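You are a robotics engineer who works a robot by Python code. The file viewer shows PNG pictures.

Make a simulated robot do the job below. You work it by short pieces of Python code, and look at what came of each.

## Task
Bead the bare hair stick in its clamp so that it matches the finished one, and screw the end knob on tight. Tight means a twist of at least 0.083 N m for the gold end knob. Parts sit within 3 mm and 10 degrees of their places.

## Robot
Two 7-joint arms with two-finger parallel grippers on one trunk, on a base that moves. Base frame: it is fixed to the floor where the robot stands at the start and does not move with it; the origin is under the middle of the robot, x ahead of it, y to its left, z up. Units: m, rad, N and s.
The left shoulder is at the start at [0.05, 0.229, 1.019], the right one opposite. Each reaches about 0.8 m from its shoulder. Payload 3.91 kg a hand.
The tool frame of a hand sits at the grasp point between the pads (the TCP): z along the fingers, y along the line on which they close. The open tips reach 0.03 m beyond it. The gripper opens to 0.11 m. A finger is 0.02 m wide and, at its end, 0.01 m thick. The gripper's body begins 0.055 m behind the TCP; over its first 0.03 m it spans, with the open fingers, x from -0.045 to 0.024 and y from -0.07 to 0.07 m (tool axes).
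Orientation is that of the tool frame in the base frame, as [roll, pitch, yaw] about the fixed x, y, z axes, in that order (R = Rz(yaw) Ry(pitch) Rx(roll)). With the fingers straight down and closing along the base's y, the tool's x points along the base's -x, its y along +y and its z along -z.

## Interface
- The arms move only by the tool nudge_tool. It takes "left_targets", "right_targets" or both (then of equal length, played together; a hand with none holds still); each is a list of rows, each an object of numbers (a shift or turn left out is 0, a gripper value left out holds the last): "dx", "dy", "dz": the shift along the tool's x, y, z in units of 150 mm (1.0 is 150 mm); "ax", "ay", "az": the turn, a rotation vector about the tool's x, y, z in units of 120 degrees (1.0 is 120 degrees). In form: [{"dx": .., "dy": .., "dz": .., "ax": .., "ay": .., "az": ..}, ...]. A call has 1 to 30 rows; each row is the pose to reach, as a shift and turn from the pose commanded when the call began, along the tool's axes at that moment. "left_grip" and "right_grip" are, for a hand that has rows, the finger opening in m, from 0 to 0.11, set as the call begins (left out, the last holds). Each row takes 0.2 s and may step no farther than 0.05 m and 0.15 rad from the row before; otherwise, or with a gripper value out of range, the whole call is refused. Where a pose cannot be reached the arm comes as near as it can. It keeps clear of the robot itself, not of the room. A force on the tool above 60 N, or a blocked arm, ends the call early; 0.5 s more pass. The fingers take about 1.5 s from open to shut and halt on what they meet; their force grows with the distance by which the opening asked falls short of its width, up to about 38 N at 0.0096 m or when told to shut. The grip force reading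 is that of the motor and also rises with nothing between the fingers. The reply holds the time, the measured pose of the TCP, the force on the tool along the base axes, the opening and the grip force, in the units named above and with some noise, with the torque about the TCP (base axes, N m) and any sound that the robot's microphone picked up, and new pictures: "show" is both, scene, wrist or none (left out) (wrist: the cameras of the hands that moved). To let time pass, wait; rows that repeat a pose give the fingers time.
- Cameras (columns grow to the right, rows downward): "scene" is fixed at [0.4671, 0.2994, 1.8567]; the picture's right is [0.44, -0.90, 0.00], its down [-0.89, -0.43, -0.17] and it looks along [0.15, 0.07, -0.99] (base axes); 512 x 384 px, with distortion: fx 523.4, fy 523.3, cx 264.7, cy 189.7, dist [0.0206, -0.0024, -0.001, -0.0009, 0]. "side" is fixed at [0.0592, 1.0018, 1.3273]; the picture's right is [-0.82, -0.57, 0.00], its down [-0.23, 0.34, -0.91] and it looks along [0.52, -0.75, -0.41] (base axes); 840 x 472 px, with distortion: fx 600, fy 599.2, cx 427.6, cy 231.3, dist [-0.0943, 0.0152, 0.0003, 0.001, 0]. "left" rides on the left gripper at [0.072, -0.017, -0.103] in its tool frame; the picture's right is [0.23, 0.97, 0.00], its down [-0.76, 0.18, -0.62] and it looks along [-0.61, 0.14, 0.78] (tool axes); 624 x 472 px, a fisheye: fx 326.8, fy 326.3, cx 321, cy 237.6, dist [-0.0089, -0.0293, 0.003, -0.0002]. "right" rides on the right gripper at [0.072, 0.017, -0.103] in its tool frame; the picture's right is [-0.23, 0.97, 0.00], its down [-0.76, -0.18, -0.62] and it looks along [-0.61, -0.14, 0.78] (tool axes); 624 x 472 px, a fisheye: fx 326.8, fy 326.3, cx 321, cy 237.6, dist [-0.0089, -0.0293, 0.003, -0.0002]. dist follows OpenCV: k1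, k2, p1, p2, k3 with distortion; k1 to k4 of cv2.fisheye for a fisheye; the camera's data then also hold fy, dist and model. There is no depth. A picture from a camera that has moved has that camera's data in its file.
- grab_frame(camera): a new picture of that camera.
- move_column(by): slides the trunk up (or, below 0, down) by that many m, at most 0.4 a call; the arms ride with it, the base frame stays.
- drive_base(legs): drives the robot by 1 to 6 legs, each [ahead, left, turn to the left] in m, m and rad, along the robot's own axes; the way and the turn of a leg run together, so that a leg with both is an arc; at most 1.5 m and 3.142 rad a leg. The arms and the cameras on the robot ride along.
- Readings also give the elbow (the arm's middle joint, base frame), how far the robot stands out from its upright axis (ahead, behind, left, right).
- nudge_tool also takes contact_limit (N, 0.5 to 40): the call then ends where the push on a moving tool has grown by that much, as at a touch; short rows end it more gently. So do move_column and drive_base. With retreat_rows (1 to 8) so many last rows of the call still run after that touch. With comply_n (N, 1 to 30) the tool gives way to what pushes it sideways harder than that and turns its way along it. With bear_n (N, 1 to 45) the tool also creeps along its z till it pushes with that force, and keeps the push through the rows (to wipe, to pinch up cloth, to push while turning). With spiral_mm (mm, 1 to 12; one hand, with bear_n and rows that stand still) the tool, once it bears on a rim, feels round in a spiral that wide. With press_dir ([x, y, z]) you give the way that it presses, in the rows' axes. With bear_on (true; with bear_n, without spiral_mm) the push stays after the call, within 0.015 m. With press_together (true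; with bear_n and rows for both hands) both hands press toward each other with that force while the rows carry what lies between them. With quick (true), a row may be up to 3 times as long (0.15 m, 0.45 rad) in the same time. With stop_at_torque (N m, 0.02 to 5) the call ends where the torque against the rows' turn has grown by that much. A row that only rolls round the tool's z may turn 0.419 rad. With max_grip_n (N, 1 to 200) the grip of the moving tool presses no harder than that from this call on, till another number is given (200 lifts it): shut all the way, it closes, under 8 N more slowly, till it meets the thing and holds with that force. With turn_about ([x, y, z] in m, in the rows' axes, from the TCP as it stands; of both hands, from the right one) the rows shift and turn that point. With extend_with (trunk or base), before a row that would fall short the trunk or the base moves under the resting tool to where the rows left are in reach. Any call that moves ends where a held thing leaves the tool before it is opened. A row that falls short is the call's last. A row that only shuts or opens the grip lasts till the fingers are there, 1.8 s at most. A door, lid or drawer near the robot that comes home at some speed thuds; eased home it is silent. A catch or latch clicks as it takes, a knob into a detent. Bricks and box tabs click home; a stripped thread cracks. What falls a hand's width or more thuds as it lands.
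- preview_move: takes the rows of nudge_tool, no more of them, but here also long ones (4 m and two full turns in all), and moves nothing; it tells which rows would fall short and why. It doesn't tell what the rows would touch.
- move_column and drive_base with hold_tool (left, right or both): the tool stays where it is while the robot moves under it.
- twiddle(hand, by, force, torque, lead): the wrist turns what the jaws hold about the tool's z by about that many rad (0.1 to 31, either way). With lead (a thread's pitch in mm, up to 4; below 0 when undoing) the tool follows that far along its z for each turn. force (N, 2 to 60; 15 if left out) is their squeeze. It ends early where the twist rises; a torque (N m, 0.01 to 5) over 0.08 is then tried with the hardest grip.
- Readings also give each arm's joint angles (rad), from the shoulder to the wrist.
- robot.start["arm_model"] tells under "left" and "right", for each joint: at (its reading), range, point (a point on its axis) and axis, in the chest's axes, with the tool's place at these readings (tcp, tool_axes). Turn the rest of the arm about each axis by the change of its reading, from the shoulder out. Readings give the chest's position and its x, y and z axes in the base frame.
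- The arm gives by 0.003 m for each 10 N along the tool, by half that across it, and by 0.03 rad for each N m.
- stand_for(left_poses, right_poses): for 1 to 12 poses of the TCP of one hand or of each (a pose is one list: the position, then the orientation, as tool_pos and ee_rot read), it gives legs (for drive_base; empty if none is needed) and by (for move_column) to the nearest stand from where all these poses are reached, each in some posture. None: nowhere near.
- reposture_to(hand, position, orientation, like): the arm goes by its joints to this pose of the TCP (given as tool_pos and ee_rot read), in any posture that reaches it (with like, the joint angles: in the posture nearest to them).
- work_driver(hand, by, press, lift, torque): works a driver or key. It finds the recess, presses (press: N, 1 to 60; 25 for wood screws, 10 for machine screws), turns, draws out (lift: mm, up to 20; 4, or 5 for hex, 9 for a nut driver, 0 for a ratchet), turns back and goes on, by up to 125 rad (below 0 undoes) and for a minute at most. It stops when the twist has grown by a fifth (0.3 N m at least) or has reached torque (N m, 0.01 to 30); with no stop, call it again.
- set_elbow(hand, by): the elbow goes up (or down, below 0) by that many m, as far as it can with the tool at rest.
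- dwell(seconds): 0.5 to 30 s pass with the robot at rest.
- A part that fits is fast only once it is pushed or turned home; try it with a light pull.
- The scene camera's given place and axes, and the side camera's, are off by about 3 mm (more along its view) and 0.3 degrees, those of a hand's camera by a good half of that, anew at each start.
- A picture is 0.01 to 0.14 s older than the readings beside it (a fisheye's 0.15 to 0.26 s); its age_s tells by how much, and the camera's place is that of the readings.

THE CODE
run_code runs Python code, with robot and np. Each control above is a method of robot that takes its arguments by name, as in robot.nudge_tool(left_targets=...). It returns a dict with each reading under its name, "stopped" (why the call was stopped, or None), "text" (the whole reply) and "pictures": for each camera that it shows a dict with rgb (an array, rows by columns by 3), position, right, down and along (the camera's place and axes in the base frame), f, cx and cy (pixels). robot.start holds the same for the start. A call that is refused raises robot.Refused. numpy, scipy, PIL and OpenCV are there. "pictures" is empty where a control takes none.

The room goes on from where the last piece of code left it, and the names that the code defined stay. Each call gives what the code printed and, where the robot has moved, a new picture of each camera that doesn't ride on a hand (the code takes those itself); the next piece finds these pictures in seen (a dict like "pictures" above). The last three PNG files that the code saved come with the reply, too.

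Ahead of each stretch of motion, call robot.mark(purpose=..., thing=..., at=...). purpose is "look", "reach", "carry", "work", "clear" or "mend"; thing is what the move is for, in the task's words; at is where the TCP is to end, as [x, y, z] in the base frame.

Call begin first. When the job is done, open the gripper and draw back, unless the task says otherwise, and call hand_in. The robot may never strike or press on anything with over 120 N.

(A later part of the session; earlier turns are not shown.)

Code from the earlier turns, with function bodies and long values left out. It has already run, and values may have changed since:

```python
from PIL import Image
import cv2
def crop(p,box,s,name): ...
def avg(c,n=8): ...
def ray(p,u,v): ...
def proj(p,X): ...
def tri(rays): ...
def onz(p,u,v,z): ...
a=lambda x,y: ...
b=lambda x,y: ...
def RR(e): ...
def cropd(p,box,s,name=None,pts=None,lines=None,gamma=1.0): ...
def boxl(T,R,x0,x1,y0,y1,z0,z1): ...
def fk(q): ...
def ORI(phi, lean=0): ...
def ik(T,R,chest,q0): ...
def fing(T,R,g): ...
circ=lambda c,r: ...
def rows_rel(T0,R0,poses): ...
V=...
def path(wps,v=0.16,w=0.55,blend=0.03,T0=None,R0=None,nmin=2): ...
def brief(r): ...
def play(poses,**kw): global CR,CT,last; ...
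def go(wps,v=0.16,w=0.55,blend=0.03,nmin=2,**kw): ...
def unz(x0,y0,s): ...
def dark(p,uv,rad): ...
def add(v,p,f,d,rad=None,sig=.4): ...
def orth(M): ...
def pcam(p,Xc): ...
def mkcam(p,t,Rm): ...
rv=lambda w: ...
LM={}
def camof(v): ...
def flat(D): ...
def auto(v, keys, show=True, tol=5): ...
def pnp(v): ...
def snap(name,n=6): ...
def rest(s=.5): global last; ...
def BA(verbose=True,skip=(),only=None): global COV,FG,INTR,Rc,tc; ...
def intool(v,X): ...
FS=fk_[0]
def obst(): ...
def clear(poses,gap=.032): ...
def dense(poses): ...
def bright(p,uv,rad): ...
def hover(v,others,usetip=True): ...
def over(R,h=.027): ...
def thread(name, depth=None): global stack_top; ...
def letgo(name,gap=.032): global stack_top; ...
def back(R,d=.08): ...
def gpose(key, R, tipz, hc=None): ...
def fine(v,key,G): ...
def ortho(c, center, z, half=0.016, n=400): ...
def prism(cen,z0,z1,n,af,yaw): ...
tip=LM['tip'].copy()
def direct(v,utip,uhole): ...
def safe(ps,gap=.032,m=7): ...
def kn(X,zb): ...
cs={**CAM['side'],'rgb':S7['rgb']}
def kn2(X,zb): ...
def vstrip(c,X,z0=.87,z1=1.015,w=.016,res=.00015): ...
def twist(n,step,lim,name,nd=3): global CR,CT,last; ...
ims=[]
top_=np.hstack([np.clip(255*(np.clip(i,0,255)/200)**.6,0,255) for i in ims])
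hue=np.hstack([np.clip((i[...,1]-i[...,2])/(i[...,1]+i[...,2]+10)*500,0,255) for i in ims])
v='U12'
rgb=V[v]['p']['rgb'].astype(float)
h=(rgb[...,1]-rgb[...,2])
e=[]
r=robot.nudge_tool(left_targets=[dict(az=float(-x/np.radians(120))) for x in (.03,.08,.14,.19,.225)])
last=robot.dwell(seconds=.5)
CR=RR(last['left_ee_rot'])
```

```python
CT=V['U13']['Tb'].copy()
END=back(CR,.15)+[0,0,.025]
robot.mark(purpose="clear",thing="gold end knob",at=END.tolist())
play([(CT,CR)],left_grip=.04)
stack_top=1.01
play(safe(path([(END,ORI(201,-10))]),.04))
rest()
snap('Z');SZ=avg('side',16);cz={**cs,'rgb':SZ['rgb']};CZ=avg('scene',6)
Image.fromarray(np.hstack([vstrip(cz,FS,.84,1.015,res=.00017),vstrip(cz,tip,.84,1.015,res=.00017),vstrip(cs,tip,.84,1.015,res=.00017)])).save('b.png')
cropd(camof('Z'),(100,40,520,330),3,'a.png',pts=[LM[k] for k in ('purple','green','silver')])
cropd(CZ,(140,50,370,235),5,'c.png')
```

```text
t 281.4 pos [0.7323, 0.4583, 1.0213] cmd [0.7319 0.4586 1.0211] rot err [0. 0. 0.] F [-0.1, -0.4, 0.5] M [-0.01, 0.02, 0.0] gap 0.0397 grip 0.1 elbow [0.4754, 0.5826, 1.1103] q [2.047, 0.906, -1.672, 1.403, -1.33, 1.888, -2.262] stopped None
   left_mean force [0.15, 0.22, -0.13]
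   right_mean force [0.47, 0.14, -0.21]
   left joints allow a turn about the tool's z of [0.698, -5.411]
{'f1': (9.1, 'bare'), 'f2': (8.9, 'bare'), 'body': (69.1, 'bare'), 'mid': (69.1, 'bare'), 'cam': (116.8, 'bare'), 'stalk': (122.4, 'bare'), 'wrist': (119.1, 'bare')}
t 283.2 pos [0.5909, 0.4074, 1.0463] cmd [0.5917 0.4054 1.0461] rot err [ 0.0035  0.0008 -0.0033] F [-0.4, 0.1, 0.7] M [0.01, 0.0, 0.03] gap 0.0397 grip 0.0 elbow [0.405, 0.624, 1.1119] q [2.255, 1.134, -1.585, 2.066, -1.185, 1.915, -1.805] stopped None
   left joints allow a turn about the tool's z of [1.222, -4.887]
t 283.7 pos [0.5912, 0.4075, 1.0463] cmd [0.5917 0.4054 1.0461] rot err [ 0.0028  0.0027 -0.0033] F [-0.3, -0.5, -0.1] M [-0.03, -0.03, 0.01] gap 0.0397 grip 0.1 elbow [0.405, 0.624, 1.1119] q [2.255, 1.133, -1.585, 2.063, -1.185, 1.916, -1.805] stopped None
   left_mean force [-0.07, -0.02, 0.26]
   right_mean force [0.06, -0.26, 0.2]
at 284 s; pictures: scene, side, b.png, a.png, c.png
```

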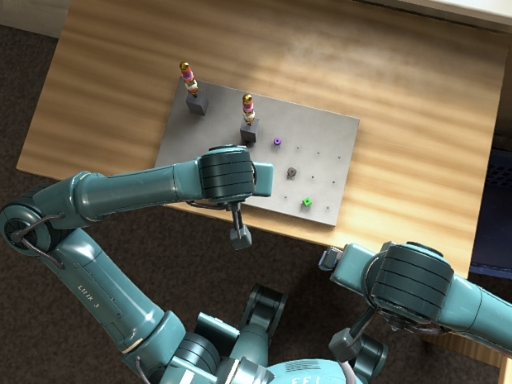

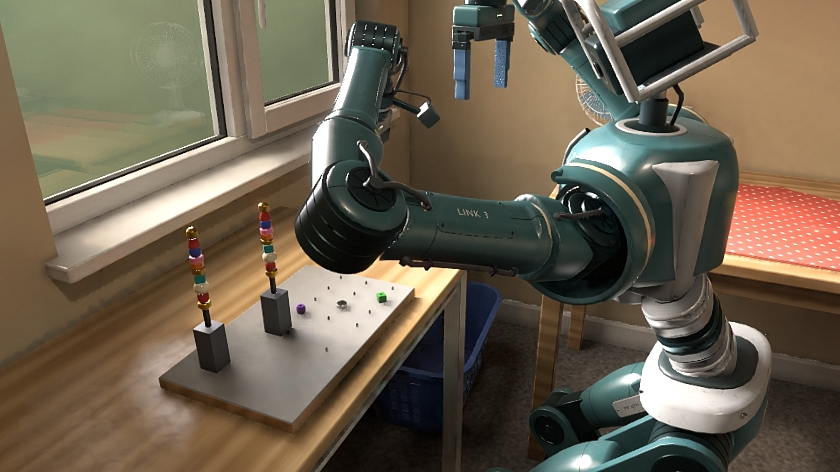

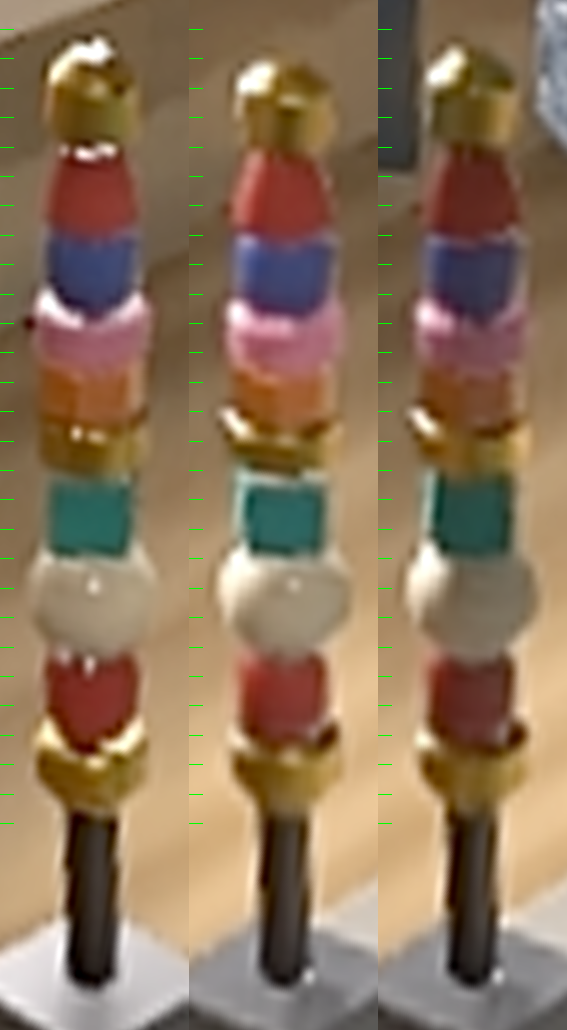

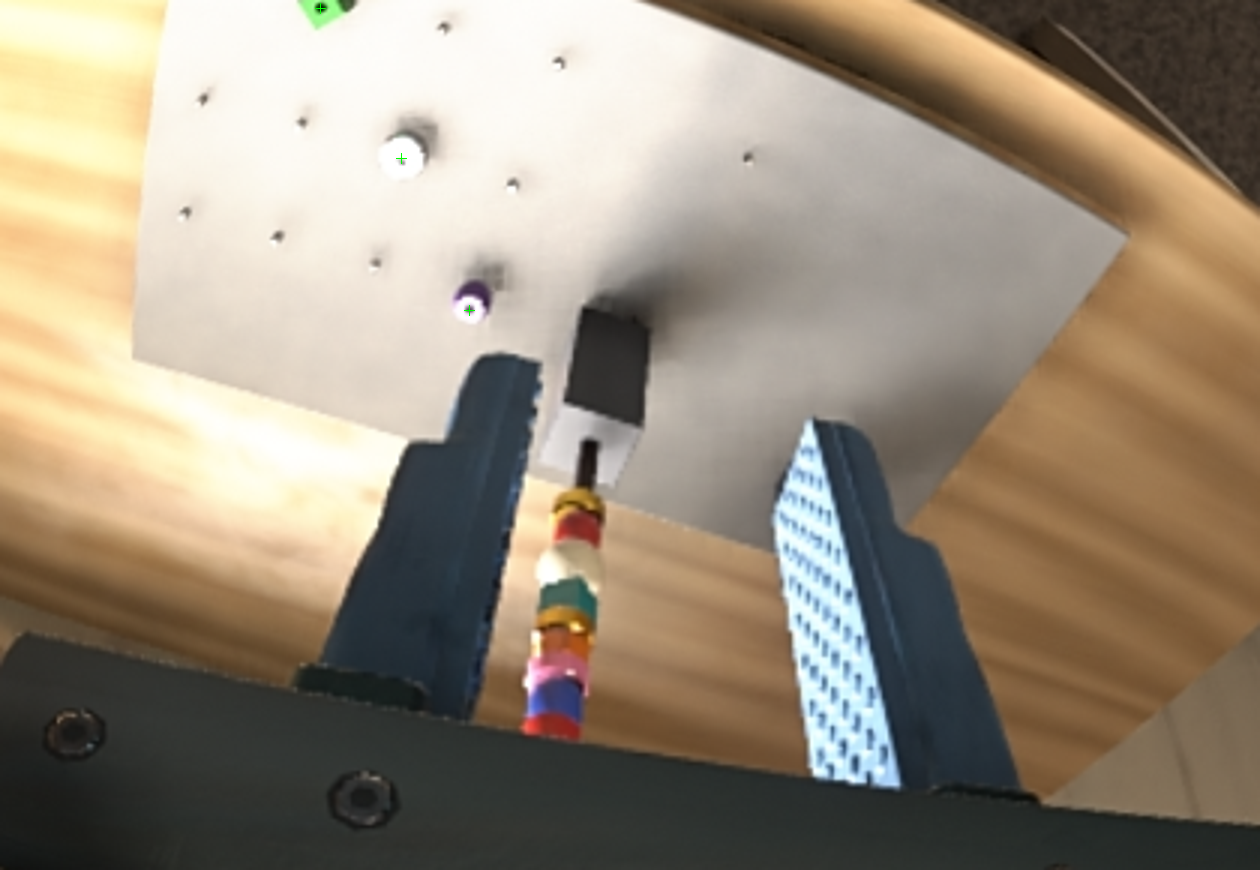

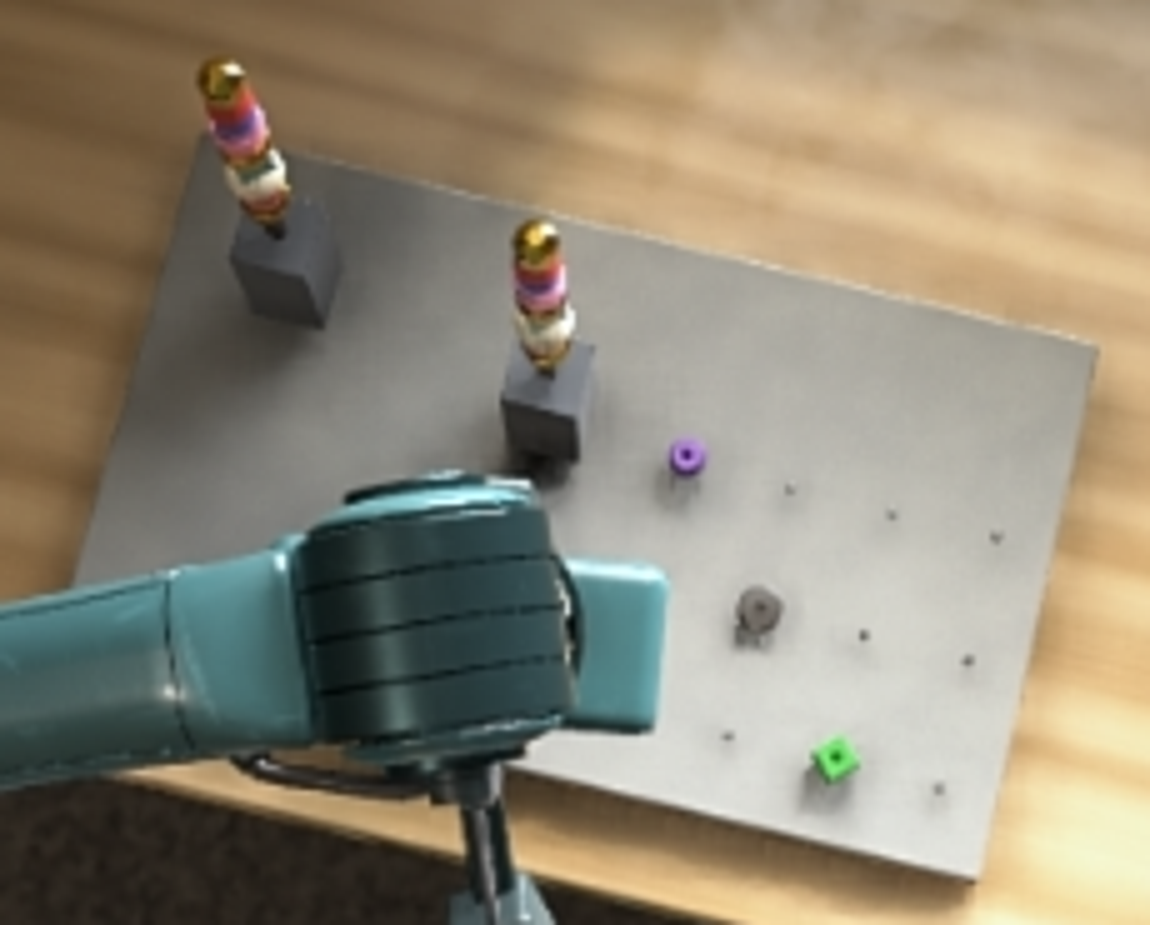

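Request:
hand_in()

```text
Handed in.
```

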